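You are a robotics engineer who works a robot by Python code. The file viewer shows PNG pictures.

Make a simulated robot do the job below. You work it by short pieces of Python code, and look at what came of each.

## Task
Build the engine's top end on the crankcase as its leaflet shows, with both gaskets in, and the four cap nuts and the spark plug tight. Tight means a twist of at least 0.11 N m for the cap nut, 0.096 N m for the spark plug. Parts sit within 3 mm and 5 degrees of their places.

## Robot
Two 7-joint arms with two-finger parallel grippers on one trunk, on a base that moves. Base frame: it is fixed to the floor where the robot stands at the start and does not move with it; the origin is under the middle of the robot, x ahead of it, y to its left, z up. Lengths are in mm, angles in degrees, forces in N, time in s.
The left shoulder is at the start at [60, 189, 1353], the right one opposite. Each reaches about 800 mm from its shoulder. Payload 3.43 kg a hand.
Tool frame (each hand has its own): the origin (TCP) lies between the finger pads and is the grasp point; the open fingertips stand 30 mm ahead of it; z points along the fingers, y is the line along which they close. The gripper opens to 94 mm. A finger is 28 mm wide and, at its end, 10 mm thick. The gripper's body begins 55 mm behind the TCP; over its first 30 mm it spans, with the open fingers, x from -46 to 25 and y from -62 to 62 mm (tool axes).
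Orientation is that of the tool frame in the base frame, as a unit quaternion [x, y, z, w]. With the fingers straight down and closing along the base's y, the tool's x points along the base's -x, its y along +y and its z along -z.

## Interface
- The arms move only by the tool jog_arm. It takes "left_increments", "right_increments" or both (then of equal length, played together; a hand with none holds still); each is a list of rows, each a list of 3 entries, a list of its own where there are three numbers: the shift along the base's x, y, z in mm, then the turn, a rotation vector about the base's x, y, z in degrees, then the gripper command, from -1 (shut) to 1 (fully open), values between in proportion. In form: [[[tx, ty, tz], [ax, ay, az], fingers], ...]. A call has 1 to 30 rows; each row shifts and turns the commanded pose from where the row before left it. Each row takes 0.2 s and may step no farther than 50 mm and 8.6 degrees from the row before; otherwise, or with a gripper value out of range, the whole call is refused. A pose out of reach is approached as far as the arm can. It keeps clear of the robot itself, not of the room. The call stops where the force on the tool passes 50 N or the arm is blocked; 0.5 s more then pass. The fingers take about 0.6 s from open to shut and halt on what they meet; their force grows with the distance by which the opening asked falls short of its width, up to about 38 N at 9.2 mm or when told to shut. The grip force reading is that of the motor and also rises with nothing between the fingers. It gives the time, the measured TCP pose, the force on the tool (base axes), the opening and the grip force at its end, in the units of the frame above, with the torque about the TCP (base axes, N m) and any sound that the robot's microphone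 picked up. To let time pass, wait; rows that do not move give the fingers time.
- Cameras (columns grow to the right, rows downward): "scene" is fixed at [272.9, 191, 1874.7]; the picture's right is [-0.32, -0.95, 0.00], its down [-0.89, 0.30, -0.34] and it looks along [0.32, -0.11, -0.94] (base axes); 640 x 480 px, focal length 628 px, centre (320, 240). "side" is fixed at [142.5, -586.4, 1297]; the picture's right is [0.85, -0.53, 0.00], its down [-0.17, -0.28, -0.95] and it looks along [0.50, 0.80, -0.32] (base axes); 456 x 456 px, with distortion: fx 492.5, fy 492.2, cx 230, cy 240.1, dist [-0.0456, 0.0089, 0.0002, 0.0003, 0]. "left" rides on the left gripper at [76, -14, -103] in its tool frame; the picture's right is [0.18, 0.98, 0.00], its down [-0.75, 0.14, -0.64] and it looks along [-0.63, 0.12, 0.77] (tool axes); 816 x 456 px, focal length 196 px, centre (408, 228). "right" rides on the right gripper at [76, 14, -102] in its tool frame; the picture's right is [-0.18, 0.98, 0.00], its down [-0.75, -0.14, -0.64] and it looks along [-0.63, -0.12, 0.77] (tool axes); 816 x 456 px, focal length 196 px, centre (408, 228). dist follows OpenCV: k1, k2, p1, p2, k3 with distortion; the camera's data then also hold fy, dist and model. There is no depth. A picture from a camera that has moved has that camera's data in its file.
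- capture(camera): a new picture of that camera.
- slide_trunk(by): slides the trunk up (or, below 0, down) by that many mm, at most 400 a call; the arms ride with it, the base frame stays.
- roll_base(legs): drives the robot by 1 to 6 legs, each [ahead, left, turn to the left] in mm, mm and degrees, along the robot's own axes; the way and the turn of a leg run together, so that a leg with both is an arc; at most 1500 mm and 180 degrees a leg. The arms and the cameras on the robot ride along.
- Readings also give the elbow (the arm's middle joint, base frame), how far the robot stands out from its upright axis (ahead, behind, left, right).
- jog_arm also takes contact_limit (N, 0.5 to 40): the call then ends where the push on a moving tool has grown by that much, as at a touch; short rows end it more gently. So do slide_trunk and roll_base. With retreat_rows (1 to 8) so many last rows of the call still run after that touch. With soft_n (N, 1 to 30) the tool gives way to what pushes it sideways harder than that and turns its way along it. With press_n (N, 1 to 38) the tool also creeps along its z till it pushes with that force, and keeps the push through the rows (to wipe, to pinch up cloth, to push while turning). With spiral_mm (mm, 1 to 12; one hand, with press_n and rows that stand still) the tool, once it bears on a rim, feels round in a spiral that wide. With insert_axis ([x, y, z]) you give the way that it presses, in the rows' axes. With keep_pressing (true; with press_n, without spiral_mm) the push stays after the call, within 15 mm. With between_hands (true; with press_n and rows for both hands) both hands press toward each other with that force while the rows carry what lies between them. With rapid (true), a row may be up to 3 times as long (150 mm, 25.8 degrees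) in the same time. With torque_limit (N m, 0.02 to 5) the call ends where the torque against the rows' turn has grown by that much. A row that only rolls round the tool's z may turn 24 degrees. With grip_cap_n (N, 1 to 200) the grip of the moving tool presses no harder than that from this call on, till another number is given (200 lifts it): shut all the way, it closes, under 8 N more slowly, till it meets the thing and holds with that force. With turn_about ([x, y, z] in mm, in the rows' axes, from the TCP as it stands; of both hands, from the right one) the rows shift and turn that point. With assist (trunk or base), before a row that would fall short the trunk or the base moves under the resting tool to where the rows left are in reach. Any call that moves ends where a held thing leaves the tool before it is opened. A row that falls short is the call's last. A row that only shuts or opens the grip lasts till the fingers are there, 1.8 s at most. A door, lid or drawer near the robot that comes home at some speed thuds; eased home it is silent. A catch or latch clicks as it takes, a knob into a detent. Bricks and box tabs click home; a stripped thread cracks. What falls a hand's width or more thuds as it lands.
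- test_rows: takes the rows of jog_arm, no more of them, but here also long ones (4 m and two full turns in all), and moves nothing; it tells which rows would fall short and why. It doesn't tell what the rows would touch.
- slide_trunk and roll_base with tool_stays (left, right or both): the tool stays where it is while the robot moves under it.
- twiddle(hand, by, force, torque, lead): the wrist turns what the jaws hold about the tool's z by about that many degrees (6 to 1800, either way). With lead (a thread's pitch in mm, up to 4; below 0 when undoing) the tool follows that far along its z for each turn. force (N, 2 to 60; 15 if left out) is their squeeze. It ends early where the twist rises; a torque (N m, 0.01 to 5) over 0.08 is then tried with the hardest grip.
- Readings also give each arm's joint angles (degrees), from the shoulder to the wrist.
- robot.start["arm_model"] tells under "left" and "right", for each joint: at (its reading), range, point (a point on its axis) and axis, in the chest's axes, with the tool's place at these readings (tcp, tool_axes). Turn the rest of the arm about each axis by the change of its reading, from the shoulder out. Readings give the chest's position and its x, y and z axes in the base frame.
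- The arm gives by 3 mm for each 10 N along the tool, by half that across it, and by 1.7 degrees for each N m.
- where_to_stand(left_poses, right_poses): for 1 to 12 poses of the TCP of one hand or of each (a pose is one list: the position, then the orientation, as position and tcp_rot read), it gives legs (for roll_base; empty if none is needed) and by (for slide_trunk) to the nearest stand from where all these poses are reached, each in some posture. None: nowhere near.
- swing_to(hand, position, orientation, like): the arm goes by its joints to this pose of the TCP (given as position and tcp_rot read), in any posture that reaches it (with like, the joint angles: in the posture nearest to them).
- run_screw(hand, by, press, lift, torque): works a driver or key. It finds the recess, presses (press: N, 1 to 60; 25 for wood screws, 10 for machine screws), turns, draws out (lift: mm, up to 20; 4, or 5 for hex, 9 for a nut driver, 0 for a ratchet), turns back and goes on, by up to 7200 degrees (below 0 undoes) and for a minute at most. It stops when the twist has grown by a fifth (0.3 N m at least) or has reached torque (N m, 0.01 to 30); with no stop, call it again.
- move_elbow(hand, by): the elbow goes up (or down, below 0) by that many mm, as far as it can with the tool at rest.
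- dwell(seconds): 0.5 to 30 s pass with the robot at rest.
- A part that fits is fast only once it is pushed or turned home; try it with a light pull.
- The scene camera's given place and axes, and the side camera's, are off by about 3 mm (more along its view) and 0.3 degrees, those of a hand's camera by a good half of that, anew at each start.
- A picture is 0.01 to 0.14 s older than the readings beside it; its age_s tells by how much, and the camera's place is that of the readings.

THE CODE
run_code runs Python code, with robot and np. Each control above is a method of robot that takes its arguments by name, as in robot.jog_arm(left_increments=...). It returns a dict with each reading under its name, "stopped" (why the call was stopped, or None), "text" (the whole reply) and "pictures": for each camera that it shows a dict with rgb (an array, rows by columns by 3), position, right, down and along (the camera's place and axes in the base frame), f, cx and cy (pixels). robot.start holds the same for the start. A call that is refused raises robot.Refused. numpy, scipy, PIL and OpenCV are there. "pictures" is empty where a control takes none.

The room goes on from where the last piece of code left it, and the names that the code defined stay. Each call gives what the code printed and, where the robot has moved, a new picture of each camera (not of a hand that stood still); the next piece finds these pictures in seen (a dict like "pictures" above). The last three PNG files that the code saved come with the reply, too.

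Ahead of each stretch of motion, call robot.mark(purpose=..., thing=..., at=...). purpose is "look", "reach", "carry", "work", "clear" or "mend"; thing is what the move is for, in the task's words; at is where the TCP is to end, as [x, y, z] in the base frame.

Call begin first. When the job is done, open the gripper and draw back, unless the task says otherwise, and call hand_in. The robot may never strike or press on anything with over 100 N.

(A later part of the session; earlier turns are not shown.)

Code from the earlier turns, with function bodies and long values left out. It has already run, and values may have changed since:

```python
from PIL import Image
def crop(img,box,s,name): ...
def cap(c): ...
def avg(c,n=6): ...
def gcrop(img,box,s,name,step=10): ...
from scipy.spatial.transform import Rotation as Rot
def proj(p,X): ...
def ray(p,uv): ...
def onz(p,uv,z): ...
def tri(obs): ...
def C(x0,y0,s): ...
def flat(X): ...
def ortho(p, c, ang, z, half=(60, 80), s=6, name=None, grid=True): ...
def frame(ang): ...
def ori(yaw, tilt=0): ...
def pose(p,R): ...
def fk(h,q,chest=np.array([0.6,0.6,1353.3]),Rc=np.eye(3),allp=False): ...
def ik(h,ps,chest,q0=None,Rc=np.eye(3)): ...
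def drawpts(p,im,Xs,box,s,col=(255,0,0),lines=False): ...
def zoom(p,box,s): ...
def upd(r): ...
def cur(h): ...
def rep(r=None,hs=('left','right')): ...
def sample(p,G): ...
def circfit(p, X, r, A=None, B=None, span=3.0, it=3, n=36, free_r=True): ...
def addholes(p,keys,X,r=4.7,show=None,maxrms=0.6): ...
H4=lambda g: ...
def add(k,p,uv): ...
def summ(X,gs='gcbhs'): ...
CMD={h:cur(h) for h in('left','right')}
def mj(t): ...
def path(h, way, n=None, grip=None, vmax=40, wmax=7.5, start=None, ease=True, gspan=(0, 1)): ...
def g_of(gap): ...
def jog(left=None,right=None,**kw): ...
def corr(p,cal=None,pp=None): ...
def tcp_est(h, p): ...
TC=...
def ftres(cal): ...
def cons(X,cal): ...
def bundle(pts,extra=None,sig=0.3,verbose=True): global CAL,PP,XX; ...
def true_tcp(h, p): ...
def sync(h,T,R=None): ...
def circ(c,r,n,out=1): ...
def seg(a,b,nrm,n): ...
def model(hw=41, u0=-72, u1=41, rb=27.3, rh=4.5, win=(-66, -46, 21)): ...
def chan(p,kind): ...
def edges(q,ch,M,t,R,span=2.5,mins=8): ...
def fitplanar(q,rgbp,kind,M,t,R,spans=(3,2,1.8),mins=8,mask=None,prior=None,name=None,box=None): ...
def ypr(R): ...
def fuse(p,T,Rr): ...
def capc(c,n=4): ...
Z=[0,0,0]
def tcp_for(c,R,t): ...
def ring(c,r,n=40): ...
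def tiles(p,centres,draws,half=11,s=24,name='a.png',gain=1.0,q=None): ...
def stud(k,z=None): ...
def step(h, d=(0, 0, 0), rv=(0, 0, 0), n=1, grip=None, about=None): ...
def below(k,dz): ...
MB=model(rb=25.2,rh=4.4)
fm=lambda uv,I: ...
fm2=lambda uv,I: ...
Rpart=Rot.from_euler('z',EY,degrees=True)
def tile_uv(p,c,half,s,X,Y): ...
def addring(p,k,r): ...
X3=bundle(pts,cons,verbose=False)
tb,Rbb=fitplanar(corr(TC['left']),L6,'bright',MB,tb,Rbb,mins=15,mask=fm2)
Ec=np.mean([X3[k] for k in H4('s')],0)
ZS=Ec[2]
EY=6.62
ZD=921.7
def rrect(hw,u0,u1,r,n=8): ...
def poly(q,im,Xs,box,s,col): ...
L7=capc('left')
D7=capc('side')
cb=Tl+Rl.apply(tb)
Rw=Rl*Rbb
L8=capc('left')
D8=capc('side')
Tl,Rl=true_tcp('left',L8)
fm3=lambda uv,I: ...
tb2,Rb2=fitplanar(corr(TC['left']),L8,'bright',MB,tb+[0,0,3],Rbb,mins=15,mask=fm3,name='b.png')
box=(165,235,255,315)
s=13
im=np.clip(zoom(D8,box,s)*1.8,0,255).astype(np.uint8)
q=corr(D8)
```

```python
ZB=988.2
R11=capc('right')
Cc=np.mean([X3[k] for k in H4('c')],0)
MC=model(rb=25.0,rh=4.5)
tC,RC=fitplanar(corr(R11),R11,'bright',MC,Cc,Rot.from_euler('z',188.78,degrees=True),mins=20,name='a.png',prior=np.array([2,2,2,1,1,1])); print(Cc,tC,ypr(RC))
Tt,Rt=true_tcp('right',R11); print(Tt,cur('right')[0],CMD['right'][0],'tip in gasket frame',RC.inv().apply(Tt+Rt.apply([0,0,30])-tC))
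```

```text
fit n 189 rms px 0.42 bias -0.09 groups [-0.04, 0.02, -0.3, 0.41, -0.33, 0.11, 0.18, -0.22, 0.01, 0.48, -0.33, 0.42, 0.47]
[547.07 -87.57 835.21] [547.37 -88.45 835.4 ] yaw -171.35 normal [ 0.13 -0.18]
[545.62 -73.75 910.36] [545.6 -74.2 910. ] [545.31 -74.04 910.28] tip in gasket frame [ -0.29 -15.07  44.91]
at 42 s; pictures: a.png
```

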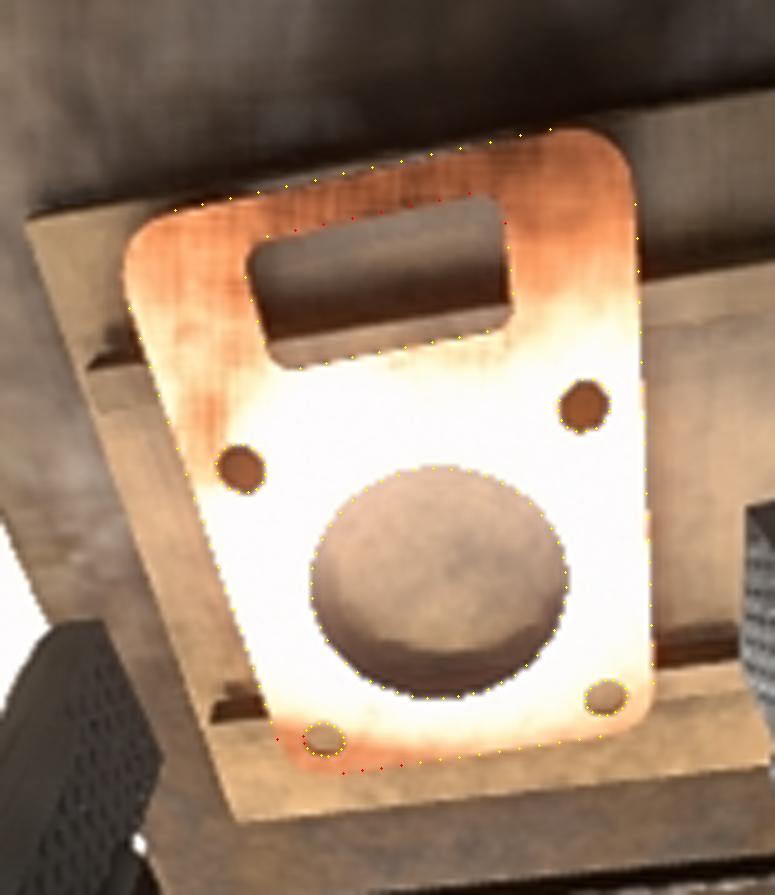

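```python
Hc=np.mean([X3[k] for k in H4('h')],0); HY=6.44; hx,hy=frame(HY); Rh=ori(HY-90)
tcp_h=Hc-70.2*hx; tcp_h[2]=Hc[2]-24+30
p0,R0_=CMD['left']
way=[(p0+[0,0,30],R0_),(p0+[0,6,70],ori(-170)),([545,215,1078],ori(-125)),(tcp_h+[0,0,140],ori(-90)),(tcp_h+[0,0,44],Rh)]
lr=path('left',way,vmax=35,grip=g_of(17),gspan=(0.4,0.8))
rr=path('right',[(CMD['right'][0]+[-0.1,-0.6,-49.4],ori(8.75-90))],n=len(lr))
print(len(lr),robot.test_rows(left_increments=lr,right_increments=rr)['text'])
robot.mark(purpose='reach',thing='copper head gasket (right hand), cylinder head (left hand)',at=(CMD['right'][0]+[0,0,-49.4]).tolist())
r=jog(left=lr,right=rr)
R12=capc('right');L9=capc('left');S12=capc('scene')
t,R=fitplanar(corr(R12),R12,'bright',MC,tC,RC,mins=20,name='a.png',prior=np.array([2,2,2,1,1,1])); print(t,ypr(R))
Tt,Rt=true_tcp('right',R12); print('tip in gasket frame',R.inv().apply(Tt+Rt.apply([0,0,30])-t))
gcrop(np.clip(L9['rgb']*1.3,0,255).astype(np.uint8),(370,80,640,270),5,'b.png')
```

```text
16 every row is in reach
left cmd [545.67 294.43 901.87] meas-cmd [-0.97  3.67 -1.17] [-0.31 -0.34 -0.12]
right cmd [545.21 -74.64 860.88] meas-cmd [-0.71  1.44  0.42] [0.22 0.26 0.33]
stopped: None | sound: {}
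left [544.7 298.1 900.7] yaw -83.68 z [0.006, -0.0053, -1.0] F [-1.0, 0.3, 0.1] T [0.02, -0.03, -0.01] gap 16.9 0.0 q [18.8, 62.7, 29.5, 99.1, -1.8, -11.7, -100.7]
right [544.5 -73.2 861.3] yaw -80.92 z [-0.0046, 0.0039, -1.0] F [-0.4, -0.5, -0.1] T [-0.01, 0.0, 0.03] gap 94.2 0.0 q [-19.6, 51.9, 66.9, 61.3, 92.8, 0.2, 7.8]
left joints allow a turn about the tool's z of: [70.0, -270.0]
right joints allow a turn about the tool's z of: [230.0, -360.0]
fit n 149 rms px 0.47 bias -0.12 groups [-0.04, -0.02, -0.06, -0.17, -0.39, 0.12, 0.02, 0.05, None, 0.49, -0.15, 0.32, 0.29]
[547.08 -88.49 835.36] yaw -171.21 normal [-0.08  0.12]
tip in gasket frame [ -0.24 -15.84  -3.48]
at 46 s; pictures: scene, right, left, side, a.png, b.png
```

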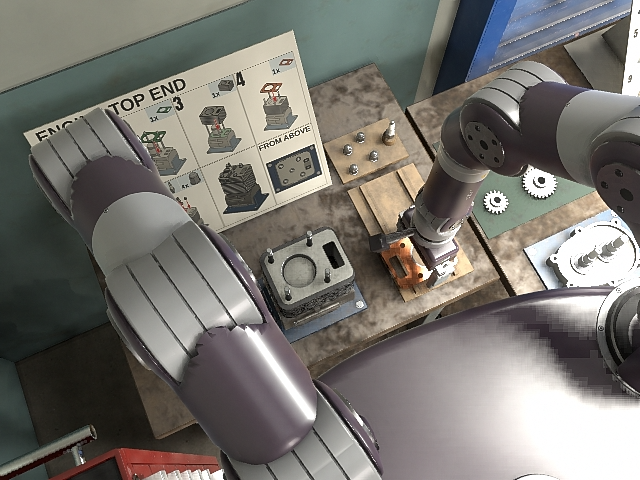

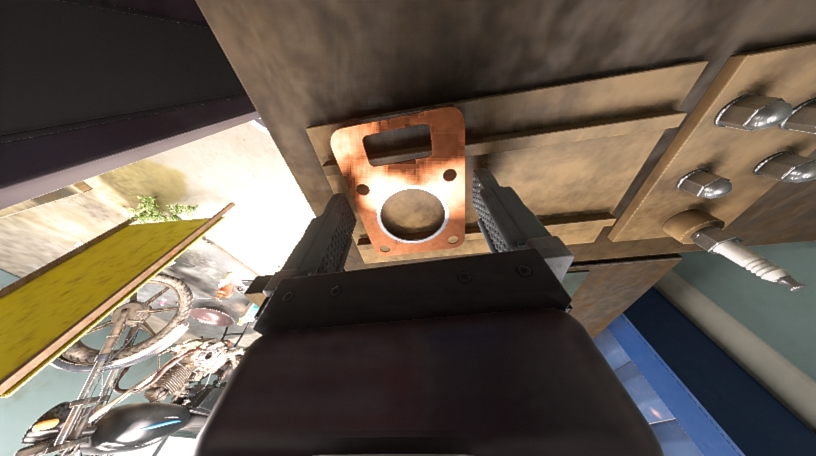

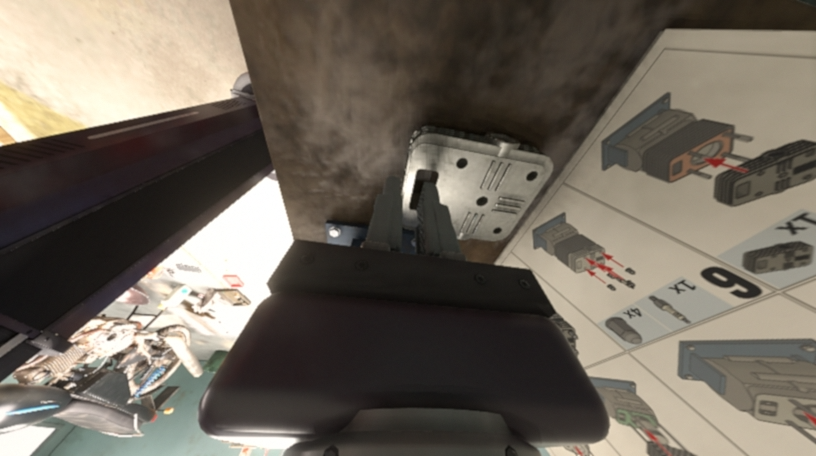

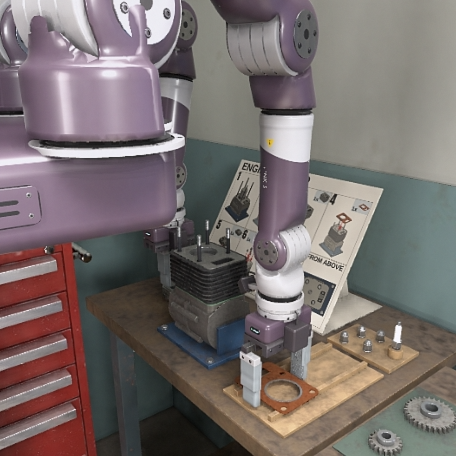

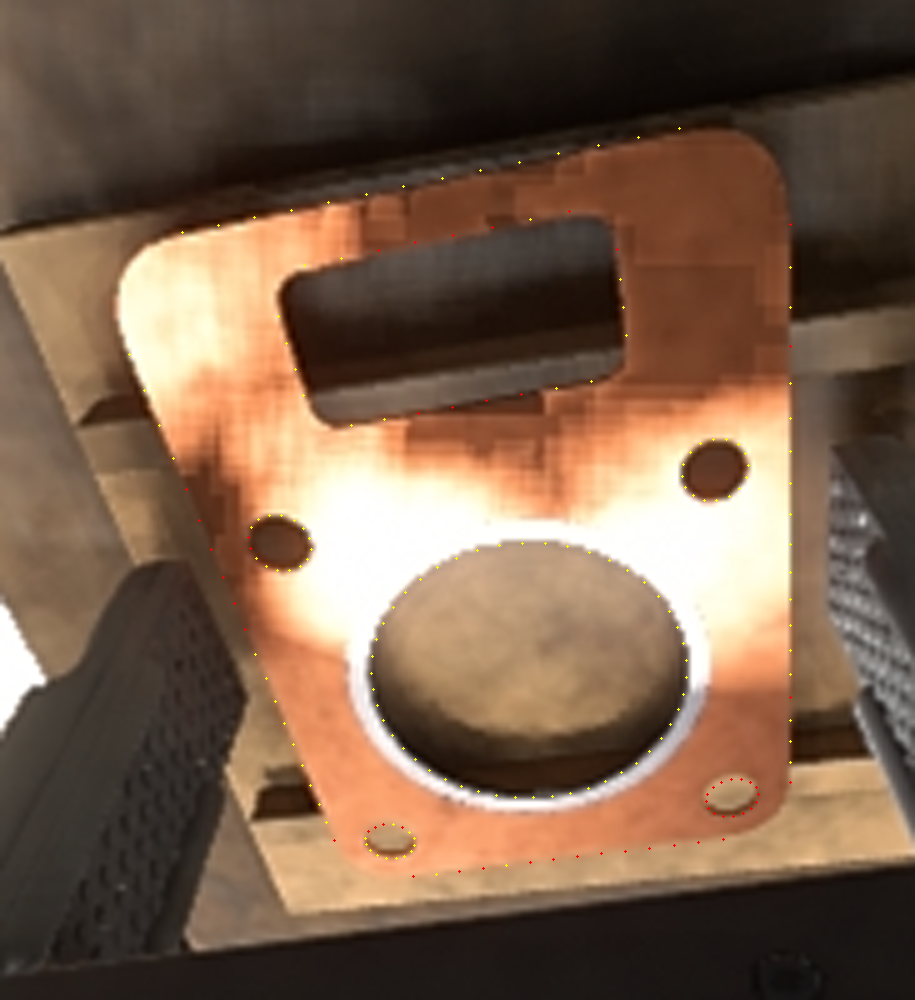

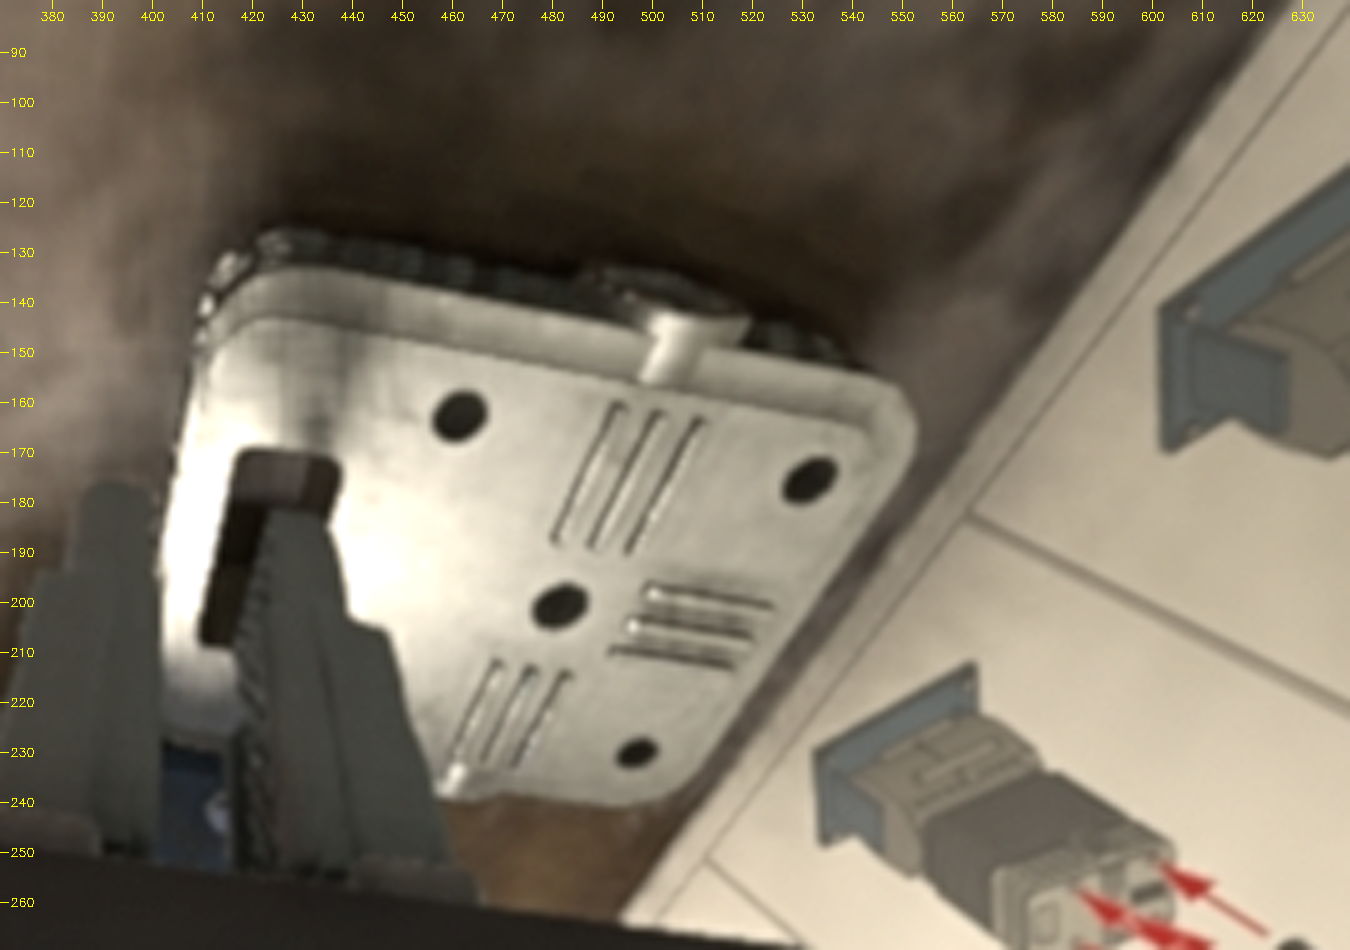

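```python
r=jog(right=step('right',(0,0,-1.5))+[[Z,Z,-1.0]],grip_cap_n=20)
R13=capc('right'); Tt,Rt=true_tcp('right',R13)
def chan(p,kind):
    im=p['rgb'].astype(float)
    return {'green':im[...,1]-im[...,0],'copper':im[...,0]-im[...,1],'bright':im.mean(2),'red':im[...,0]+(im[...,0]-im[...,1])}[kind]
MC=model(rb=24.8,rh=4.55,win=(-66,-46.3,20.8))
tc,Rcc=fitplanar(corr(TC['right']),R13,'red',MC,Rt.inv().apply(t-Tt),Rt.inv()*R,mins=20,name='a.png',prior=np.array([2,2,2,1,1,1])); print(tc,Tt+Rt.apply(tc),ypr(Rt*Rcc))
Rr_t=ori(EY+90); print(ypr(Rr_t*Rcc))
tgt=np.array([Ec[0],Ec[1],ZS+10])-Rr_t.apply(tc); print(tgt)
p0,R0_=CMD['right']
way=[(p0+[0,0,35],ori(-78)),(p0+[4,10,150],ori(-25)),([548,20,1092],ori(40)),([543,105,1092],ori(88)),(tgt,Rr_t)]
rr=path('right',way,vmax=32,wmax=7.3); print(len(rr),robot.test_rows(right_increments=rr[:30])['text'])
```

```text
right cmd [545.21 -74.64 859.38] meas-cmd [-0.21  2.54  1.52] [0.05 0.41 0.33]
stopped: None | sound: {}
right [545.  -72.1 860.9] yaw -80.92 z [-0.0072, 0.0008, -1.0] F [-1.0, 0.3, 3.5] T [0.05, -0.11, 0.01] gap 81.1 18.1 q [-19.6, 52.6, 65.8, 61.8, 92.8, 0.1, 7.8]
right joints allow a turn about the tool's z of: [230.0, -360.0]
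fit n 187 rms px 0.50 bias -0.20 groups [-0.13, -0.1, -0.28, -0.04, -0.69, 0.14, 0.03, -0.03, -0.1, 0.25, -0.42, 0.01, 0.04]
[-15.67  -0.11  25.62] [547.82 -87.44 835.43] yaw -171.04 normal [ 0.02 -0.03]
yaw 6.54 normal [0.35 0.  ]
[ 541.75  126.73 1070.17]
26 every row is in reach
at 47 s; pictures: scene, right, side, a.png
```

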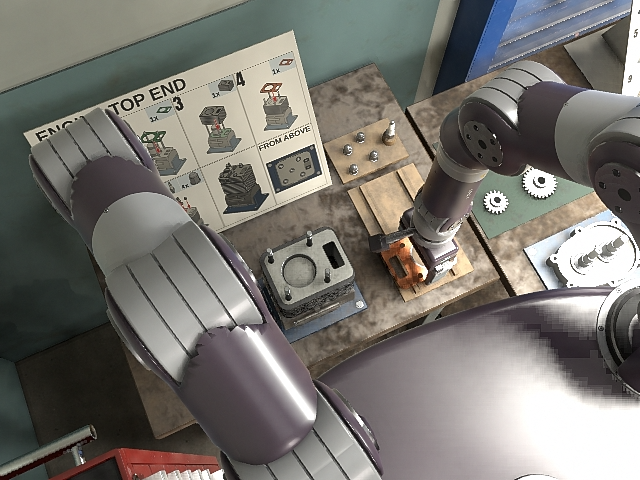

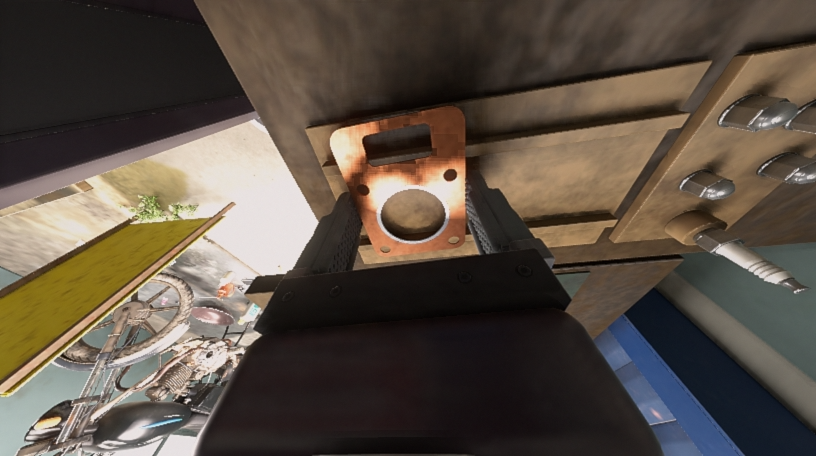

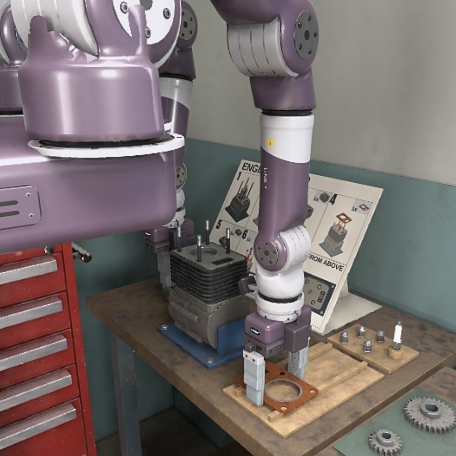

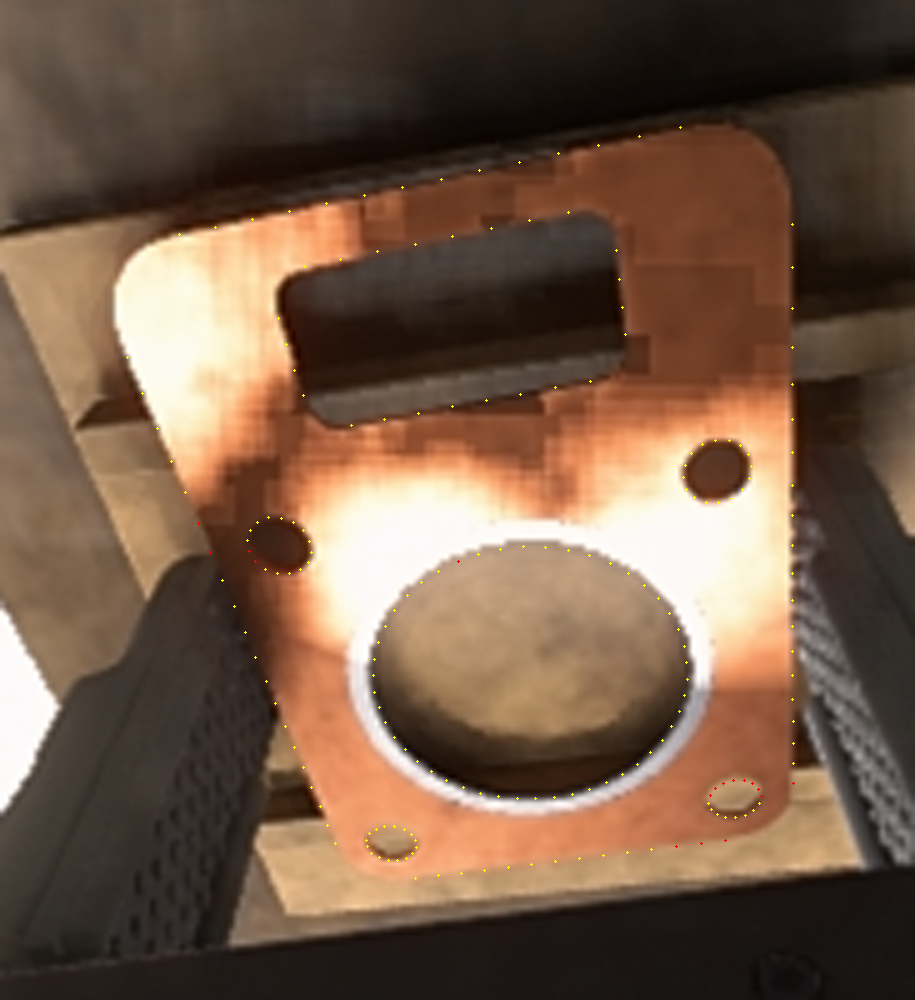

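```python
robot.mark(purpose='carry',thing='copper head gasket',at=tgt.tolist())
r=jog(right=rr)
R14=capc('right');D14=capc('side');S14=capc('scene'); Tt,Rt=true_tcp('right',R14)
tc,Rcc=fitplanar(corr(TC['right']),R14,'copper',model(rb=28.3,rh=4.55,win=(-66,-46.3,20.8)),tc,Rcc,mins=8,name='a.png',prior=np.array([1,1,1,1,1,1])); cg=Tt+Rt.apply(tc); Rw=Rt*Rcc; print(tc,cg,ypr(Rw),Ec)
gcrop(np.clip(R14['rgb']*1.4,0,255).astype(np.uint8),(310,80,510,270),6,'b.png'); gcrop(D14['rgb'],(160,190,260,280),10,'c.png')
```

```text
right cmd [ 541.75  126.73 1070.17] meas-cmd [-1.75  1.67  1.63] [-0.4  -0.1   0.19]
stopped: None | sound: {}
right [ 540.   128.4 1071.8] yaw 96.81 z [0.0018, -0.007, -1.0] F [0.0, 0.7, -0.6] T [-0.01, -0.03, 0.01] gap 81.1 17.9 q [-48.8, 34.2, 31.5, 89.3, -0.9, 25.2, -47.2]
right joints allow a turn about the tool's z of: [220.0, -120.0]
fit n 204 rms px 0.42 bias -0.06 groups [-0.11, -0.09, -0.01, 0.03, -0.52, 0.13, 0.12, 0.31, 0.16, 0.44, -0.07, -0.13, -0.2]
[-15.71  -0.08  26.1 ] [ 538.36  143.57 1045.26] yaw 6.76 normal [0.04 0.14] [ 540.06  142.31 1034.55]
at 53 s; pictures: scene, right, side, a.png, b.png, c.png
```

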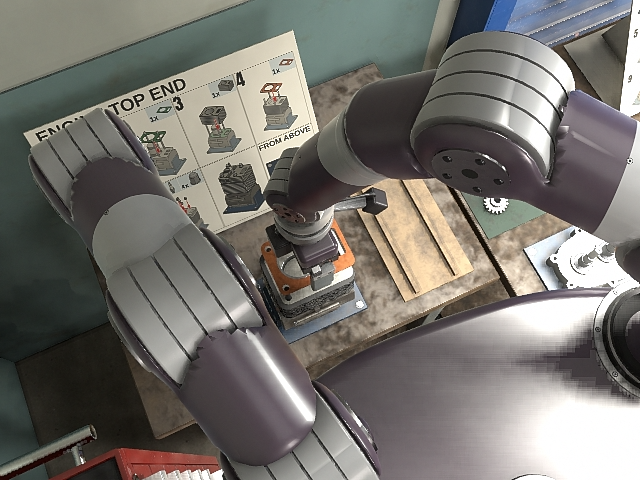

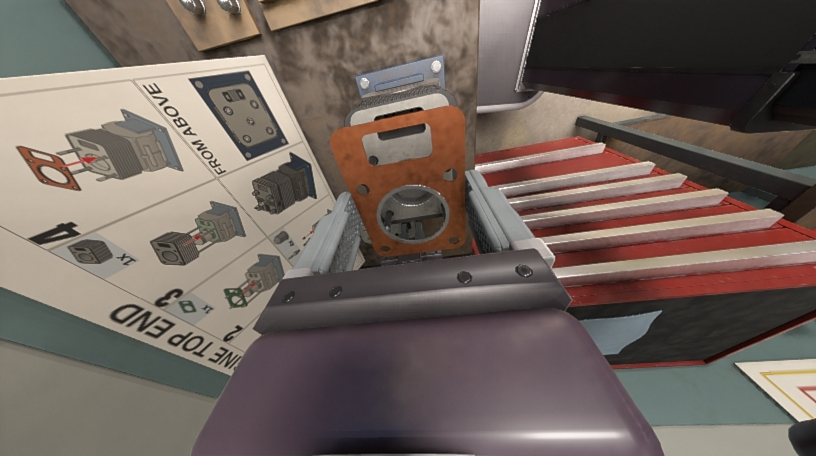

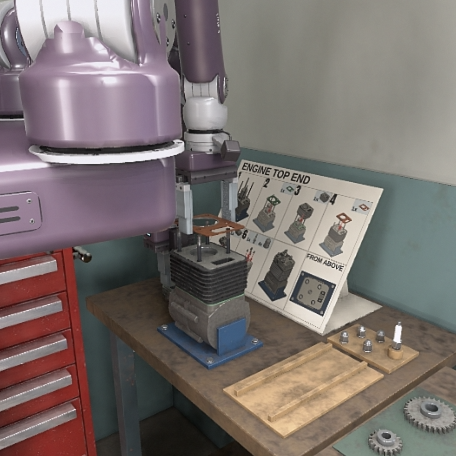

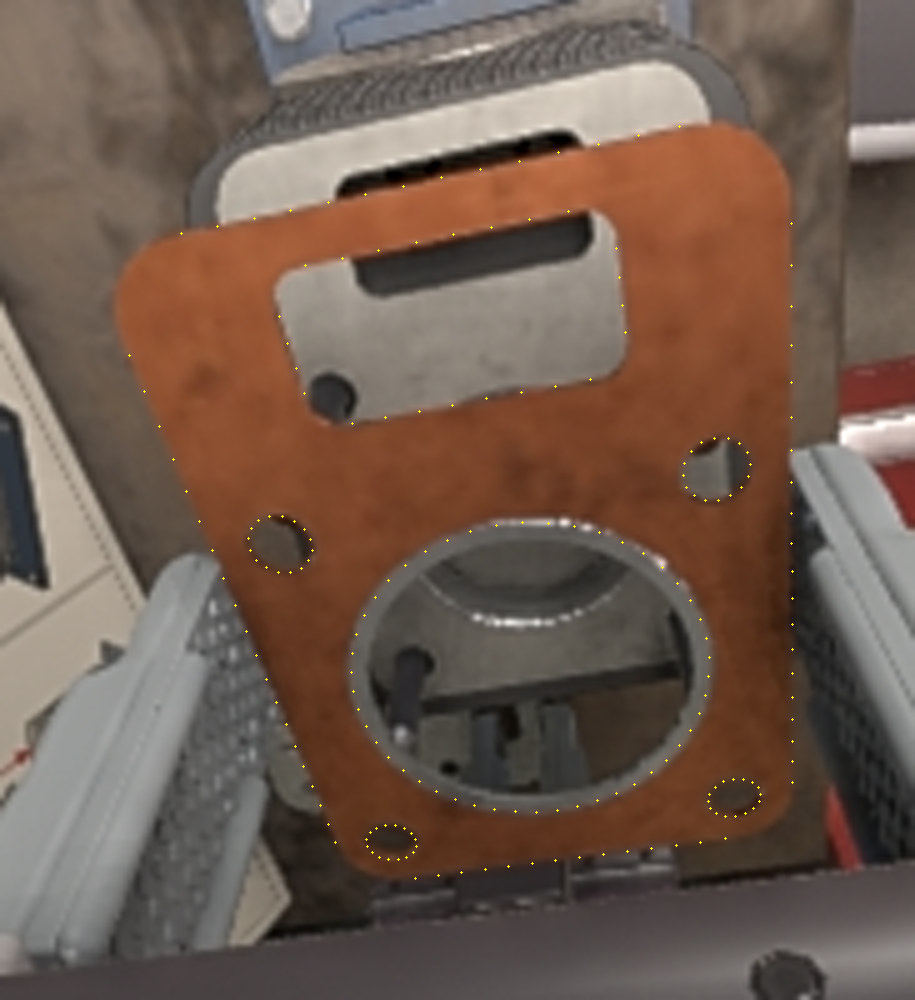

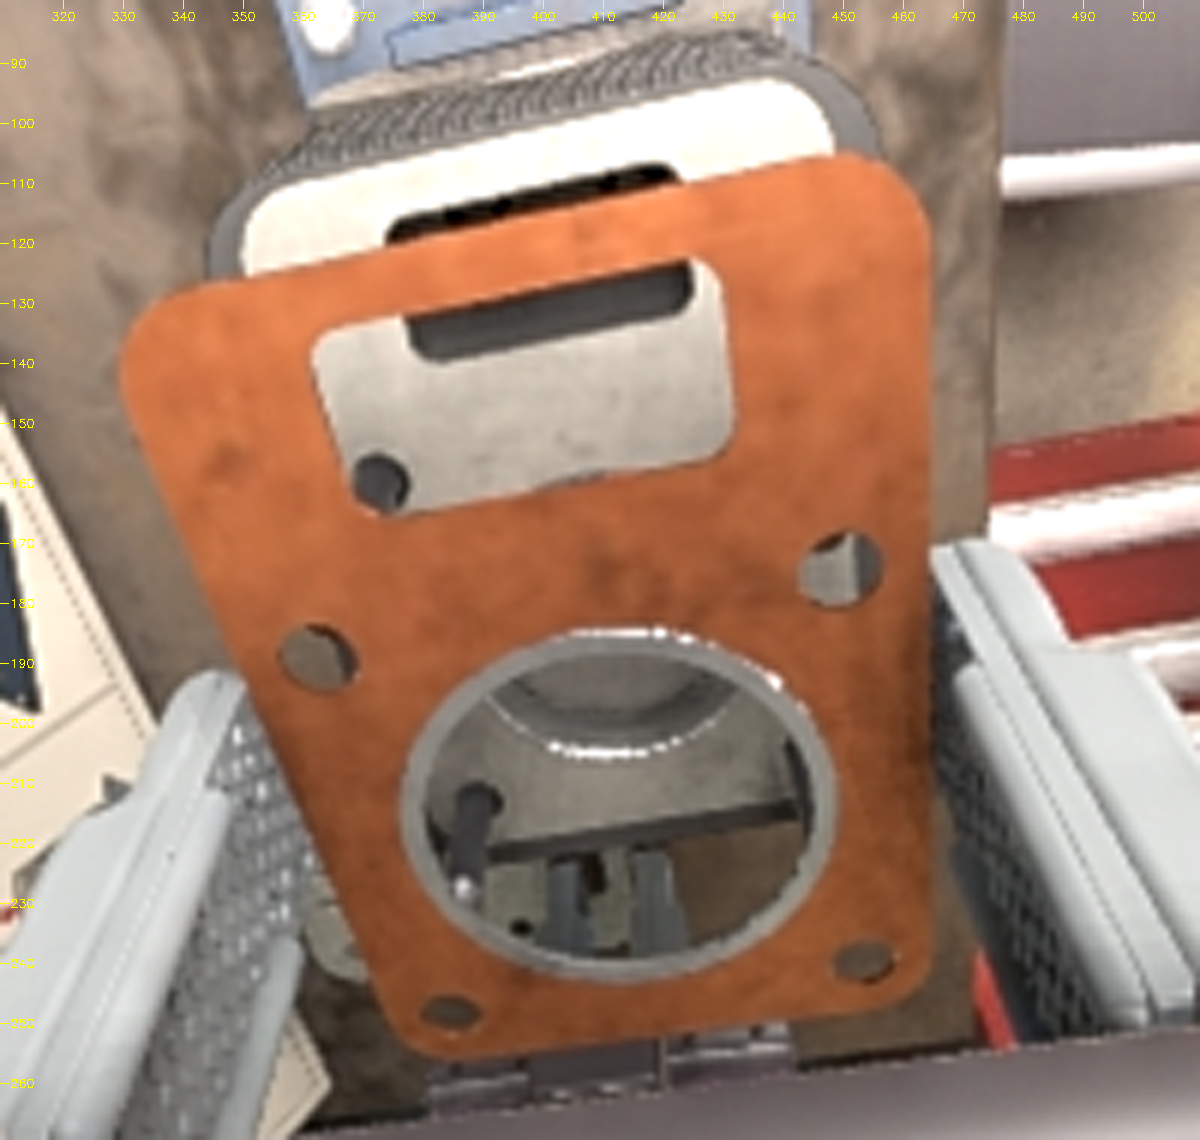

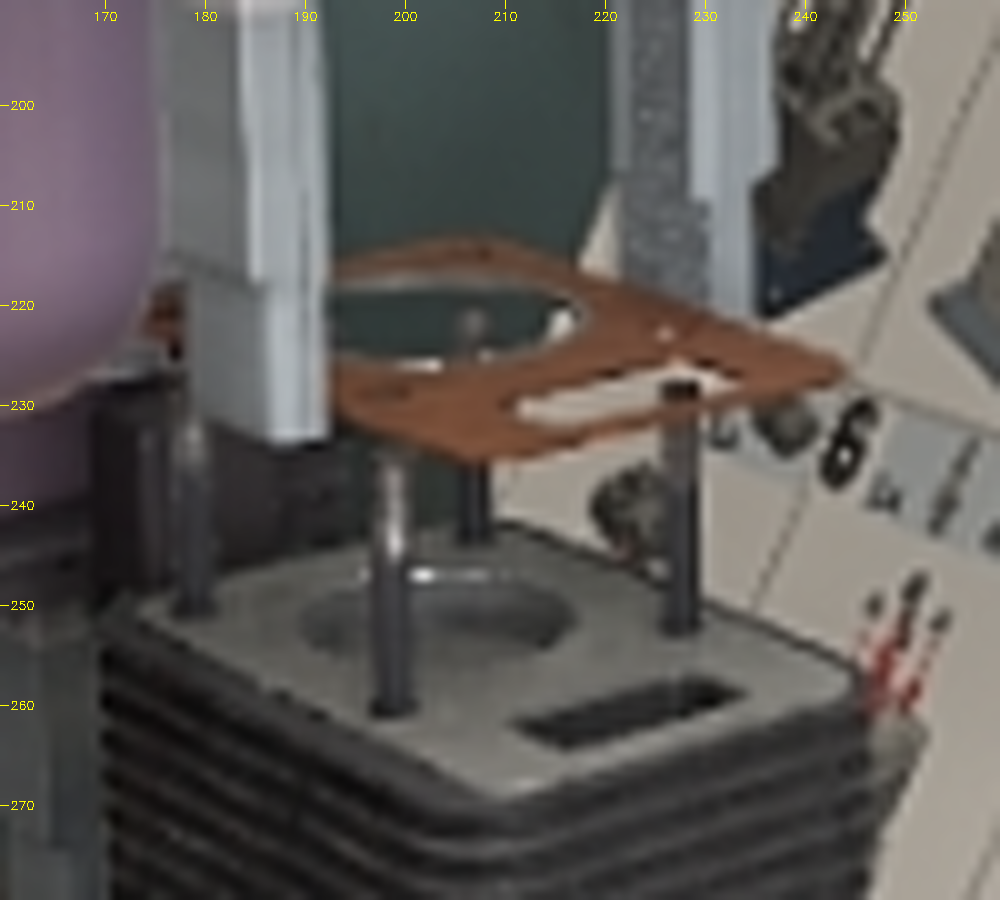

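```python
MC2=model(rb=27.9,rh=4.55,win=(-66,-46.3,20.8))
r=jog(right=step('right',(1.7,-1.2,-7.3),(0,0,-0.12),n=2,about=cg),contact_limit=3)
R15=capc('right');D15=capc('side'); Tt,Rt=true_tcp('right',R15)
tc,Rcc=fitplanar(corr(TC['right']),R15,'copper',MC2,tc,Rcc,mins=8,prior=np.array([1,1,1,1,1,1])); cg=Tt+Rt.apply(tc); Rw=Rt*Rcc; print(tc,cg,ypr(Rw),Ec)
ks2=['farR','nearR','farL','nearL']
dz=cg[2]-ZS
tiles(R15,[below(k,2) for k in ks2],[[(ring(below(k,dz),3.1),(255,255,0)),(ring(below(k,0),4.5),(0,255,255))] for k in ks2],gain=1.8)
gcrop(np.clip(R15['rgb']*1.4,0,255).astype(np.uint8),(310,80,510,270),6,'b.png'); gcrop(D15['rgb'],(160,200,260,280),10,'c.png')
```

```text
right cmd [ 543.42  125.53 1062.87] meas-cmd [-0.52  1.47  0.53] [-0.4  -0.1   0.15]
stopped: None | sound: {}
right [ 542.9  127.  1063.4] yaw 96.65 z [0.0018, -0.007, -1.0] F [-0.4, 0.5, -0.3] T [-0.01, 0.01, -0.03] gap 81.1 18.0 q [-48.5, 35.3, 31.7, 88.4, -0.9, 24.6, -47.4]
right joints allow a turn about the tool's z of: [220.0, -120.0]
fit n 204 rms px 0.51 bias -0.12 groups [-0.12, -0.14, -0.11, 0.01, -0.8, 0.1, 0.07, 0.4, 0.11, 0.51, -0.09, -0.11, -0.17]
[-15.65  -0.06  25.93] [ 541.23  142.45 1037.48] yaw 6.64 normal [0.2  0.08] [ 540.06  142.31 1034.55]
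at 54 s; pictures: scene, right, side, a.png, b.png, c.png
```

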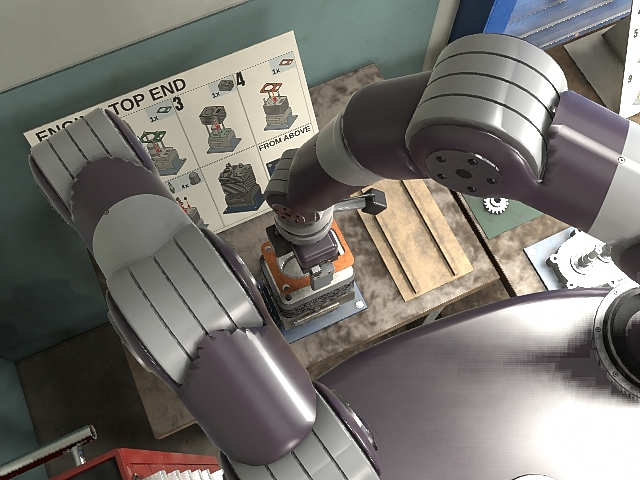

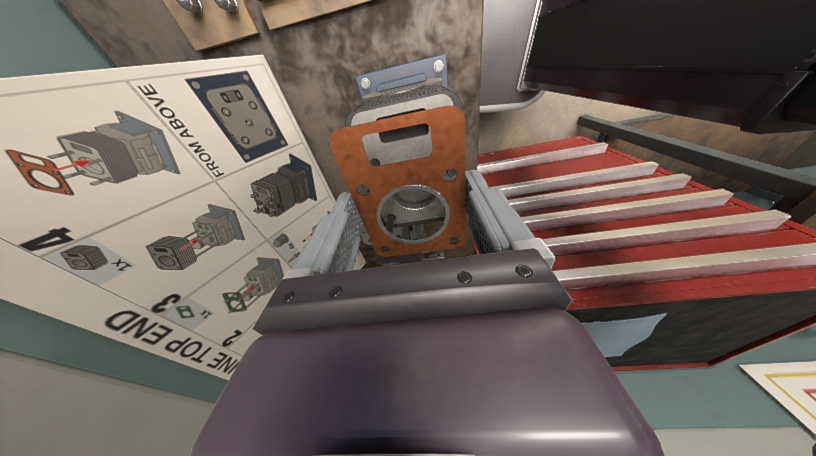

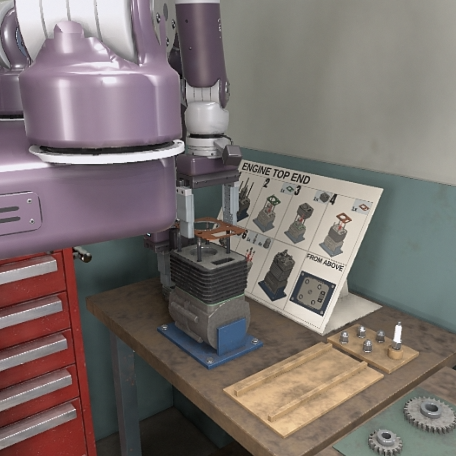

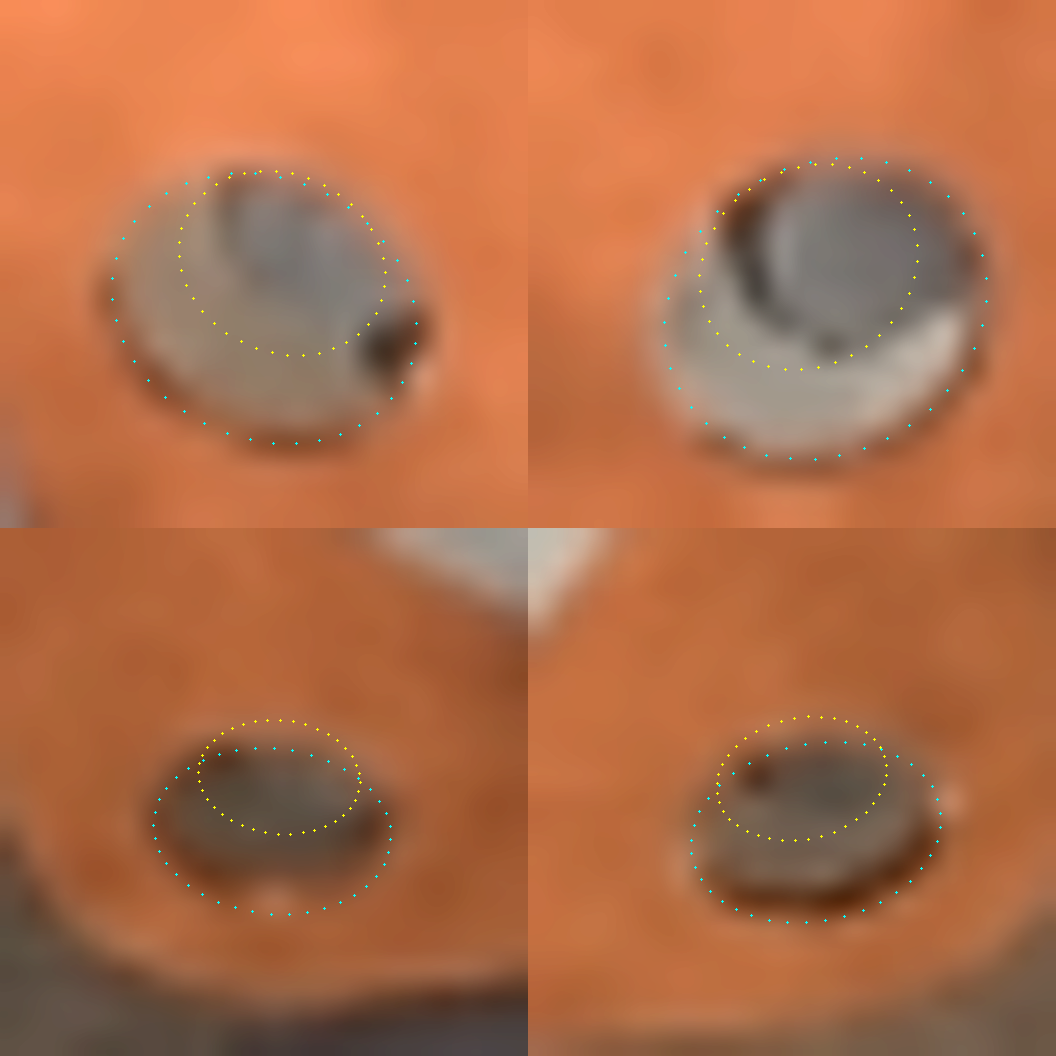

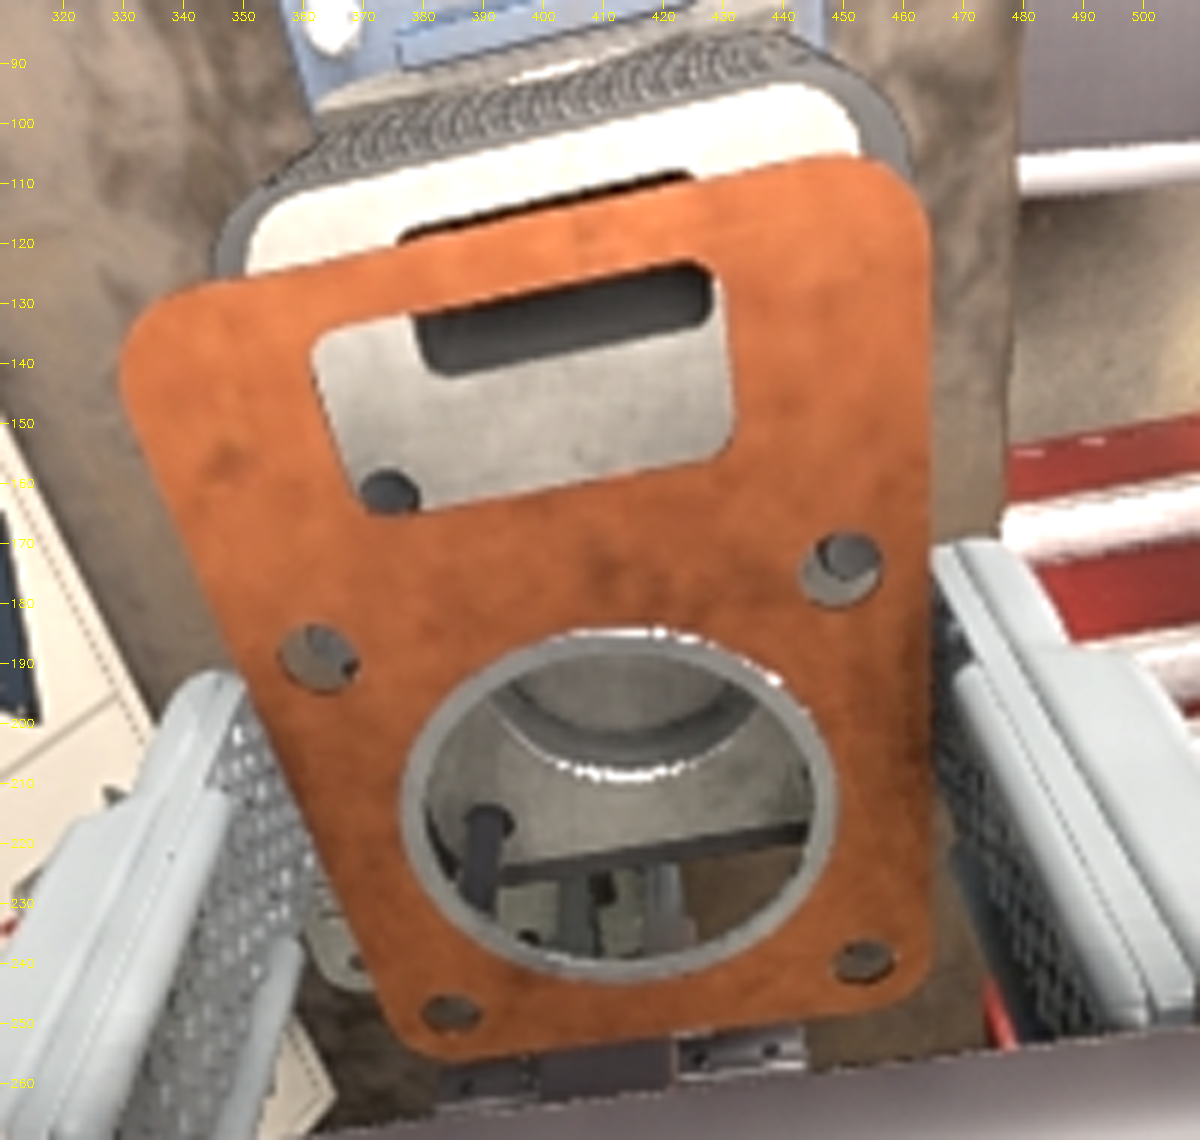

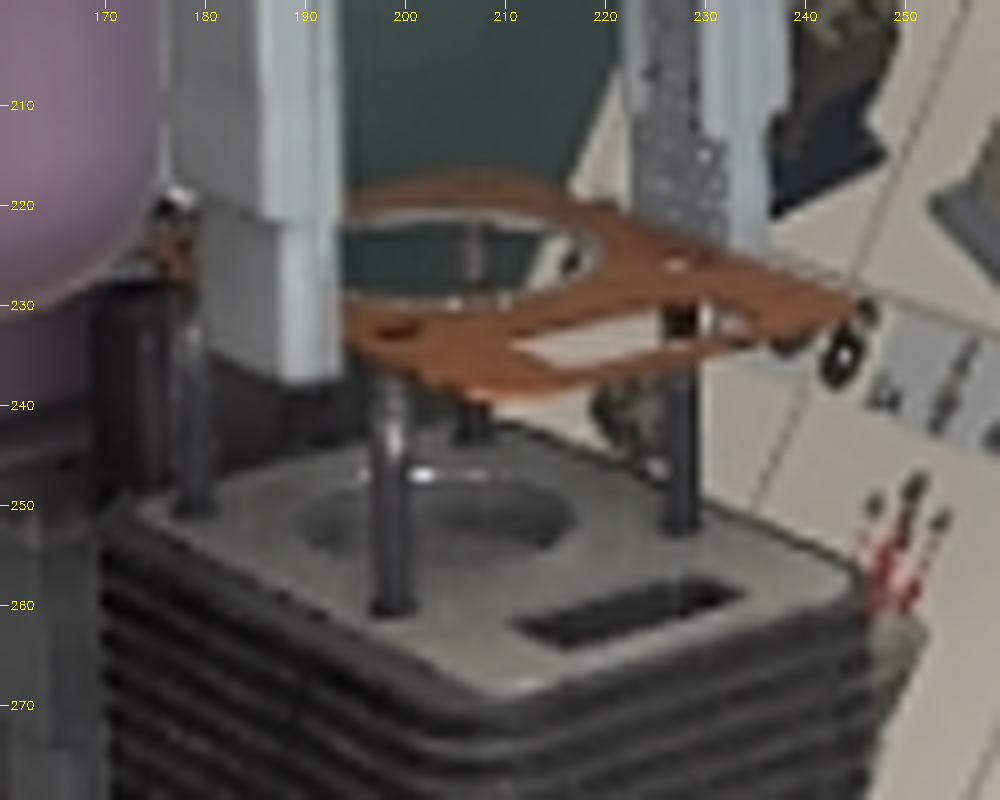

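```python
q=corr(R15); offs=[]
for k,(X,Y) in {'farR':(335,235),'nearR':(868-528,245)}.items():
    uv=tile_uv(R15,below(k,2),11,24,X,Y); w=onz(q,uv,ZS); offs.append((w-below(k,dz))[:2]); print(k,offs[-1])
o=np.mean(offs,0)*0.85
r=jog(right=step('right',(o[0],o[1],0),n=1)+[[Z,Z,-1.0]],contact_limit=3)
R16=capc('right'); Tt,Rt=true_tcp('right',R16); cg=Tt+Rt.apply(tc); Rw=Rt*Rcc; print(cg)
tiles(R16,[below(k,2) for k in ks2],[[(ring(below(k,3),3.1),(255,255,0)),(ring(below(k,0),4.5),(0,255,255))] for k in ks2],gain=1.8)
```

```text
farR [-1.82 -0.9 ]
nearR [-1.68 -0.53]
right cmd [ 541.93  124.91 1062.87] meas-cmd [-0.93  1.89  1.83] [-0.4  -0.1   0.15]
stopped: None | sound: {}
right [ 541.   126.8 1064.7] yaw 96.65 z [0.0018, -0.007, -1.0] F [0.6, 0.0, -1.0] T [0.03, 0.01, -0.01] gap 81.1 17.6 q [-48.6, 35.1, 31.8, 88.7, -0.9, 24.4, -47.3]
right joints allow a turn about the tool's z of: [220.0, -120.0]
[ 539.26  142.24 1038.16]
at 55 s; pictures: scene, side, a.png
```

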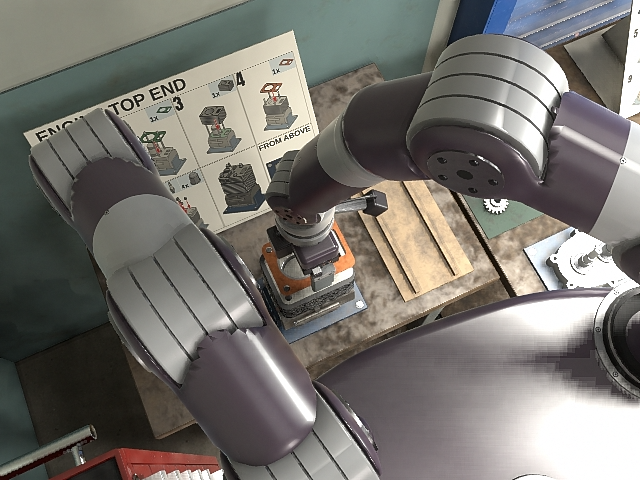

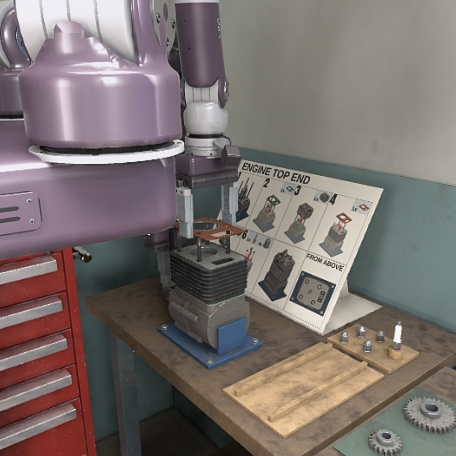

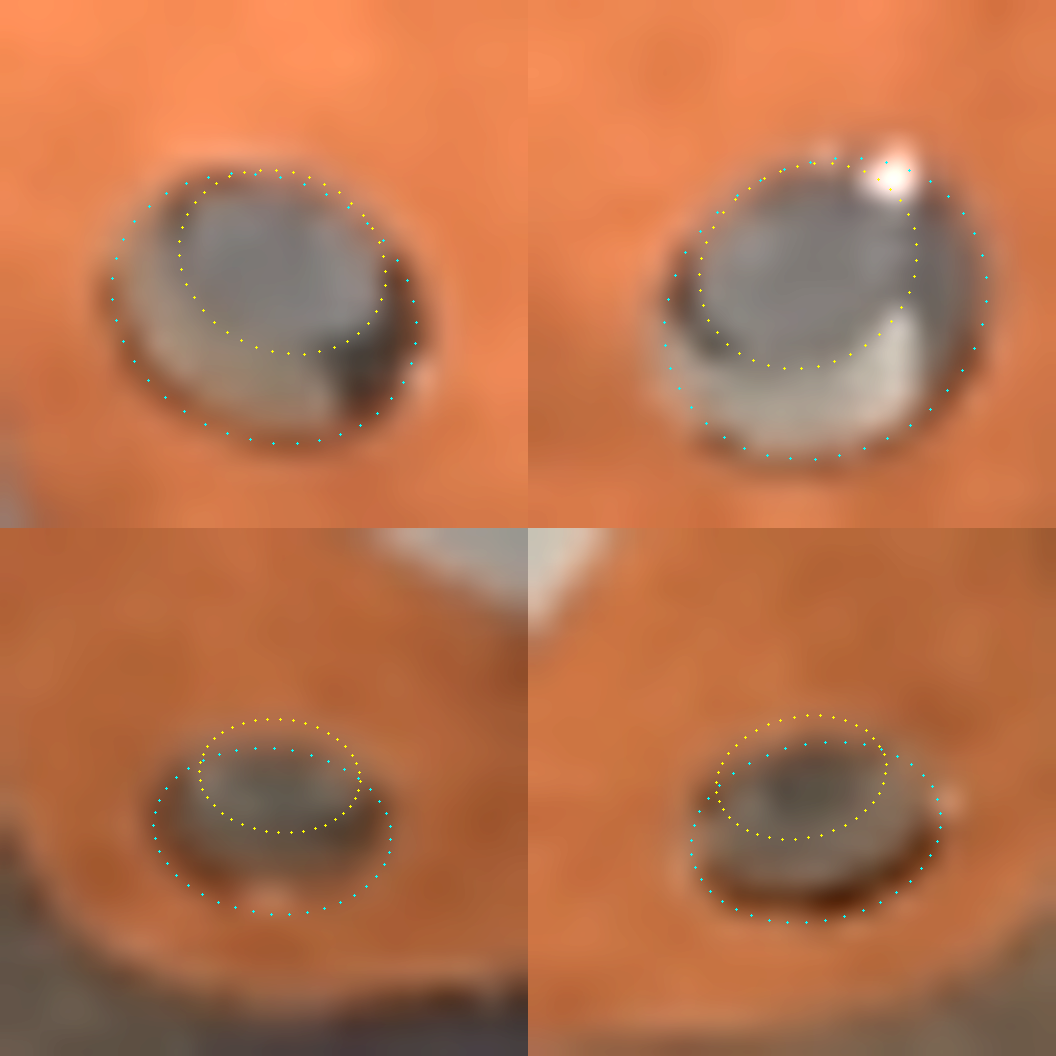

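```python
robot.mark(purpose='carry',thing='copper head gasket',at=(CMD['right'][0]-[0,0,46]).tolist())
r=jog(right=step('right',(0,0,-9),n=3)+step('right',(0,0,-30),n=6)+step('right',(0,0,-7.5),n=3),contact_limit=3)
R17=capc('right');D17=capc('side')
gcrop(np.clip(R17['rgb']*1.4,0,255).astype(np.uint8),(300,80,520,280),5,'b.png'); gcrop(D17['rgb'],(160,210,260,290),10,'c.png')
```

```text
right cmd [ 541.6  128.1 1021. ] meas-cmd [0. 0. 0.] [0. 0. 0.]
stopped: stopped in row 12 (right hand): the force on the tool changed by as much as was asked; the commanded pose now lies on the row's line, as far along as the tool got | sound: {}
right [ 541.6  128.1 1021. ] yaw 96.65 z [0.0018, -0.007, -1.0] F [0.4, -0.2, 0.3] T [0.05, 0.02, -0.02] gap 81.1 18.5 q [-48.5, 41.6, 33.2, 84.8, -0.9, 20.5, -47.3]
right joints allow a turn about the tool's z of: [220.0, -120.0]
stopped in row 12 (right hand): the force on the tool changed by as much as was asked; the commanded pose now lies on the row's line, as far along as the tool got
at 58 s; pictures: scene, right, side, b.png, c.png
```

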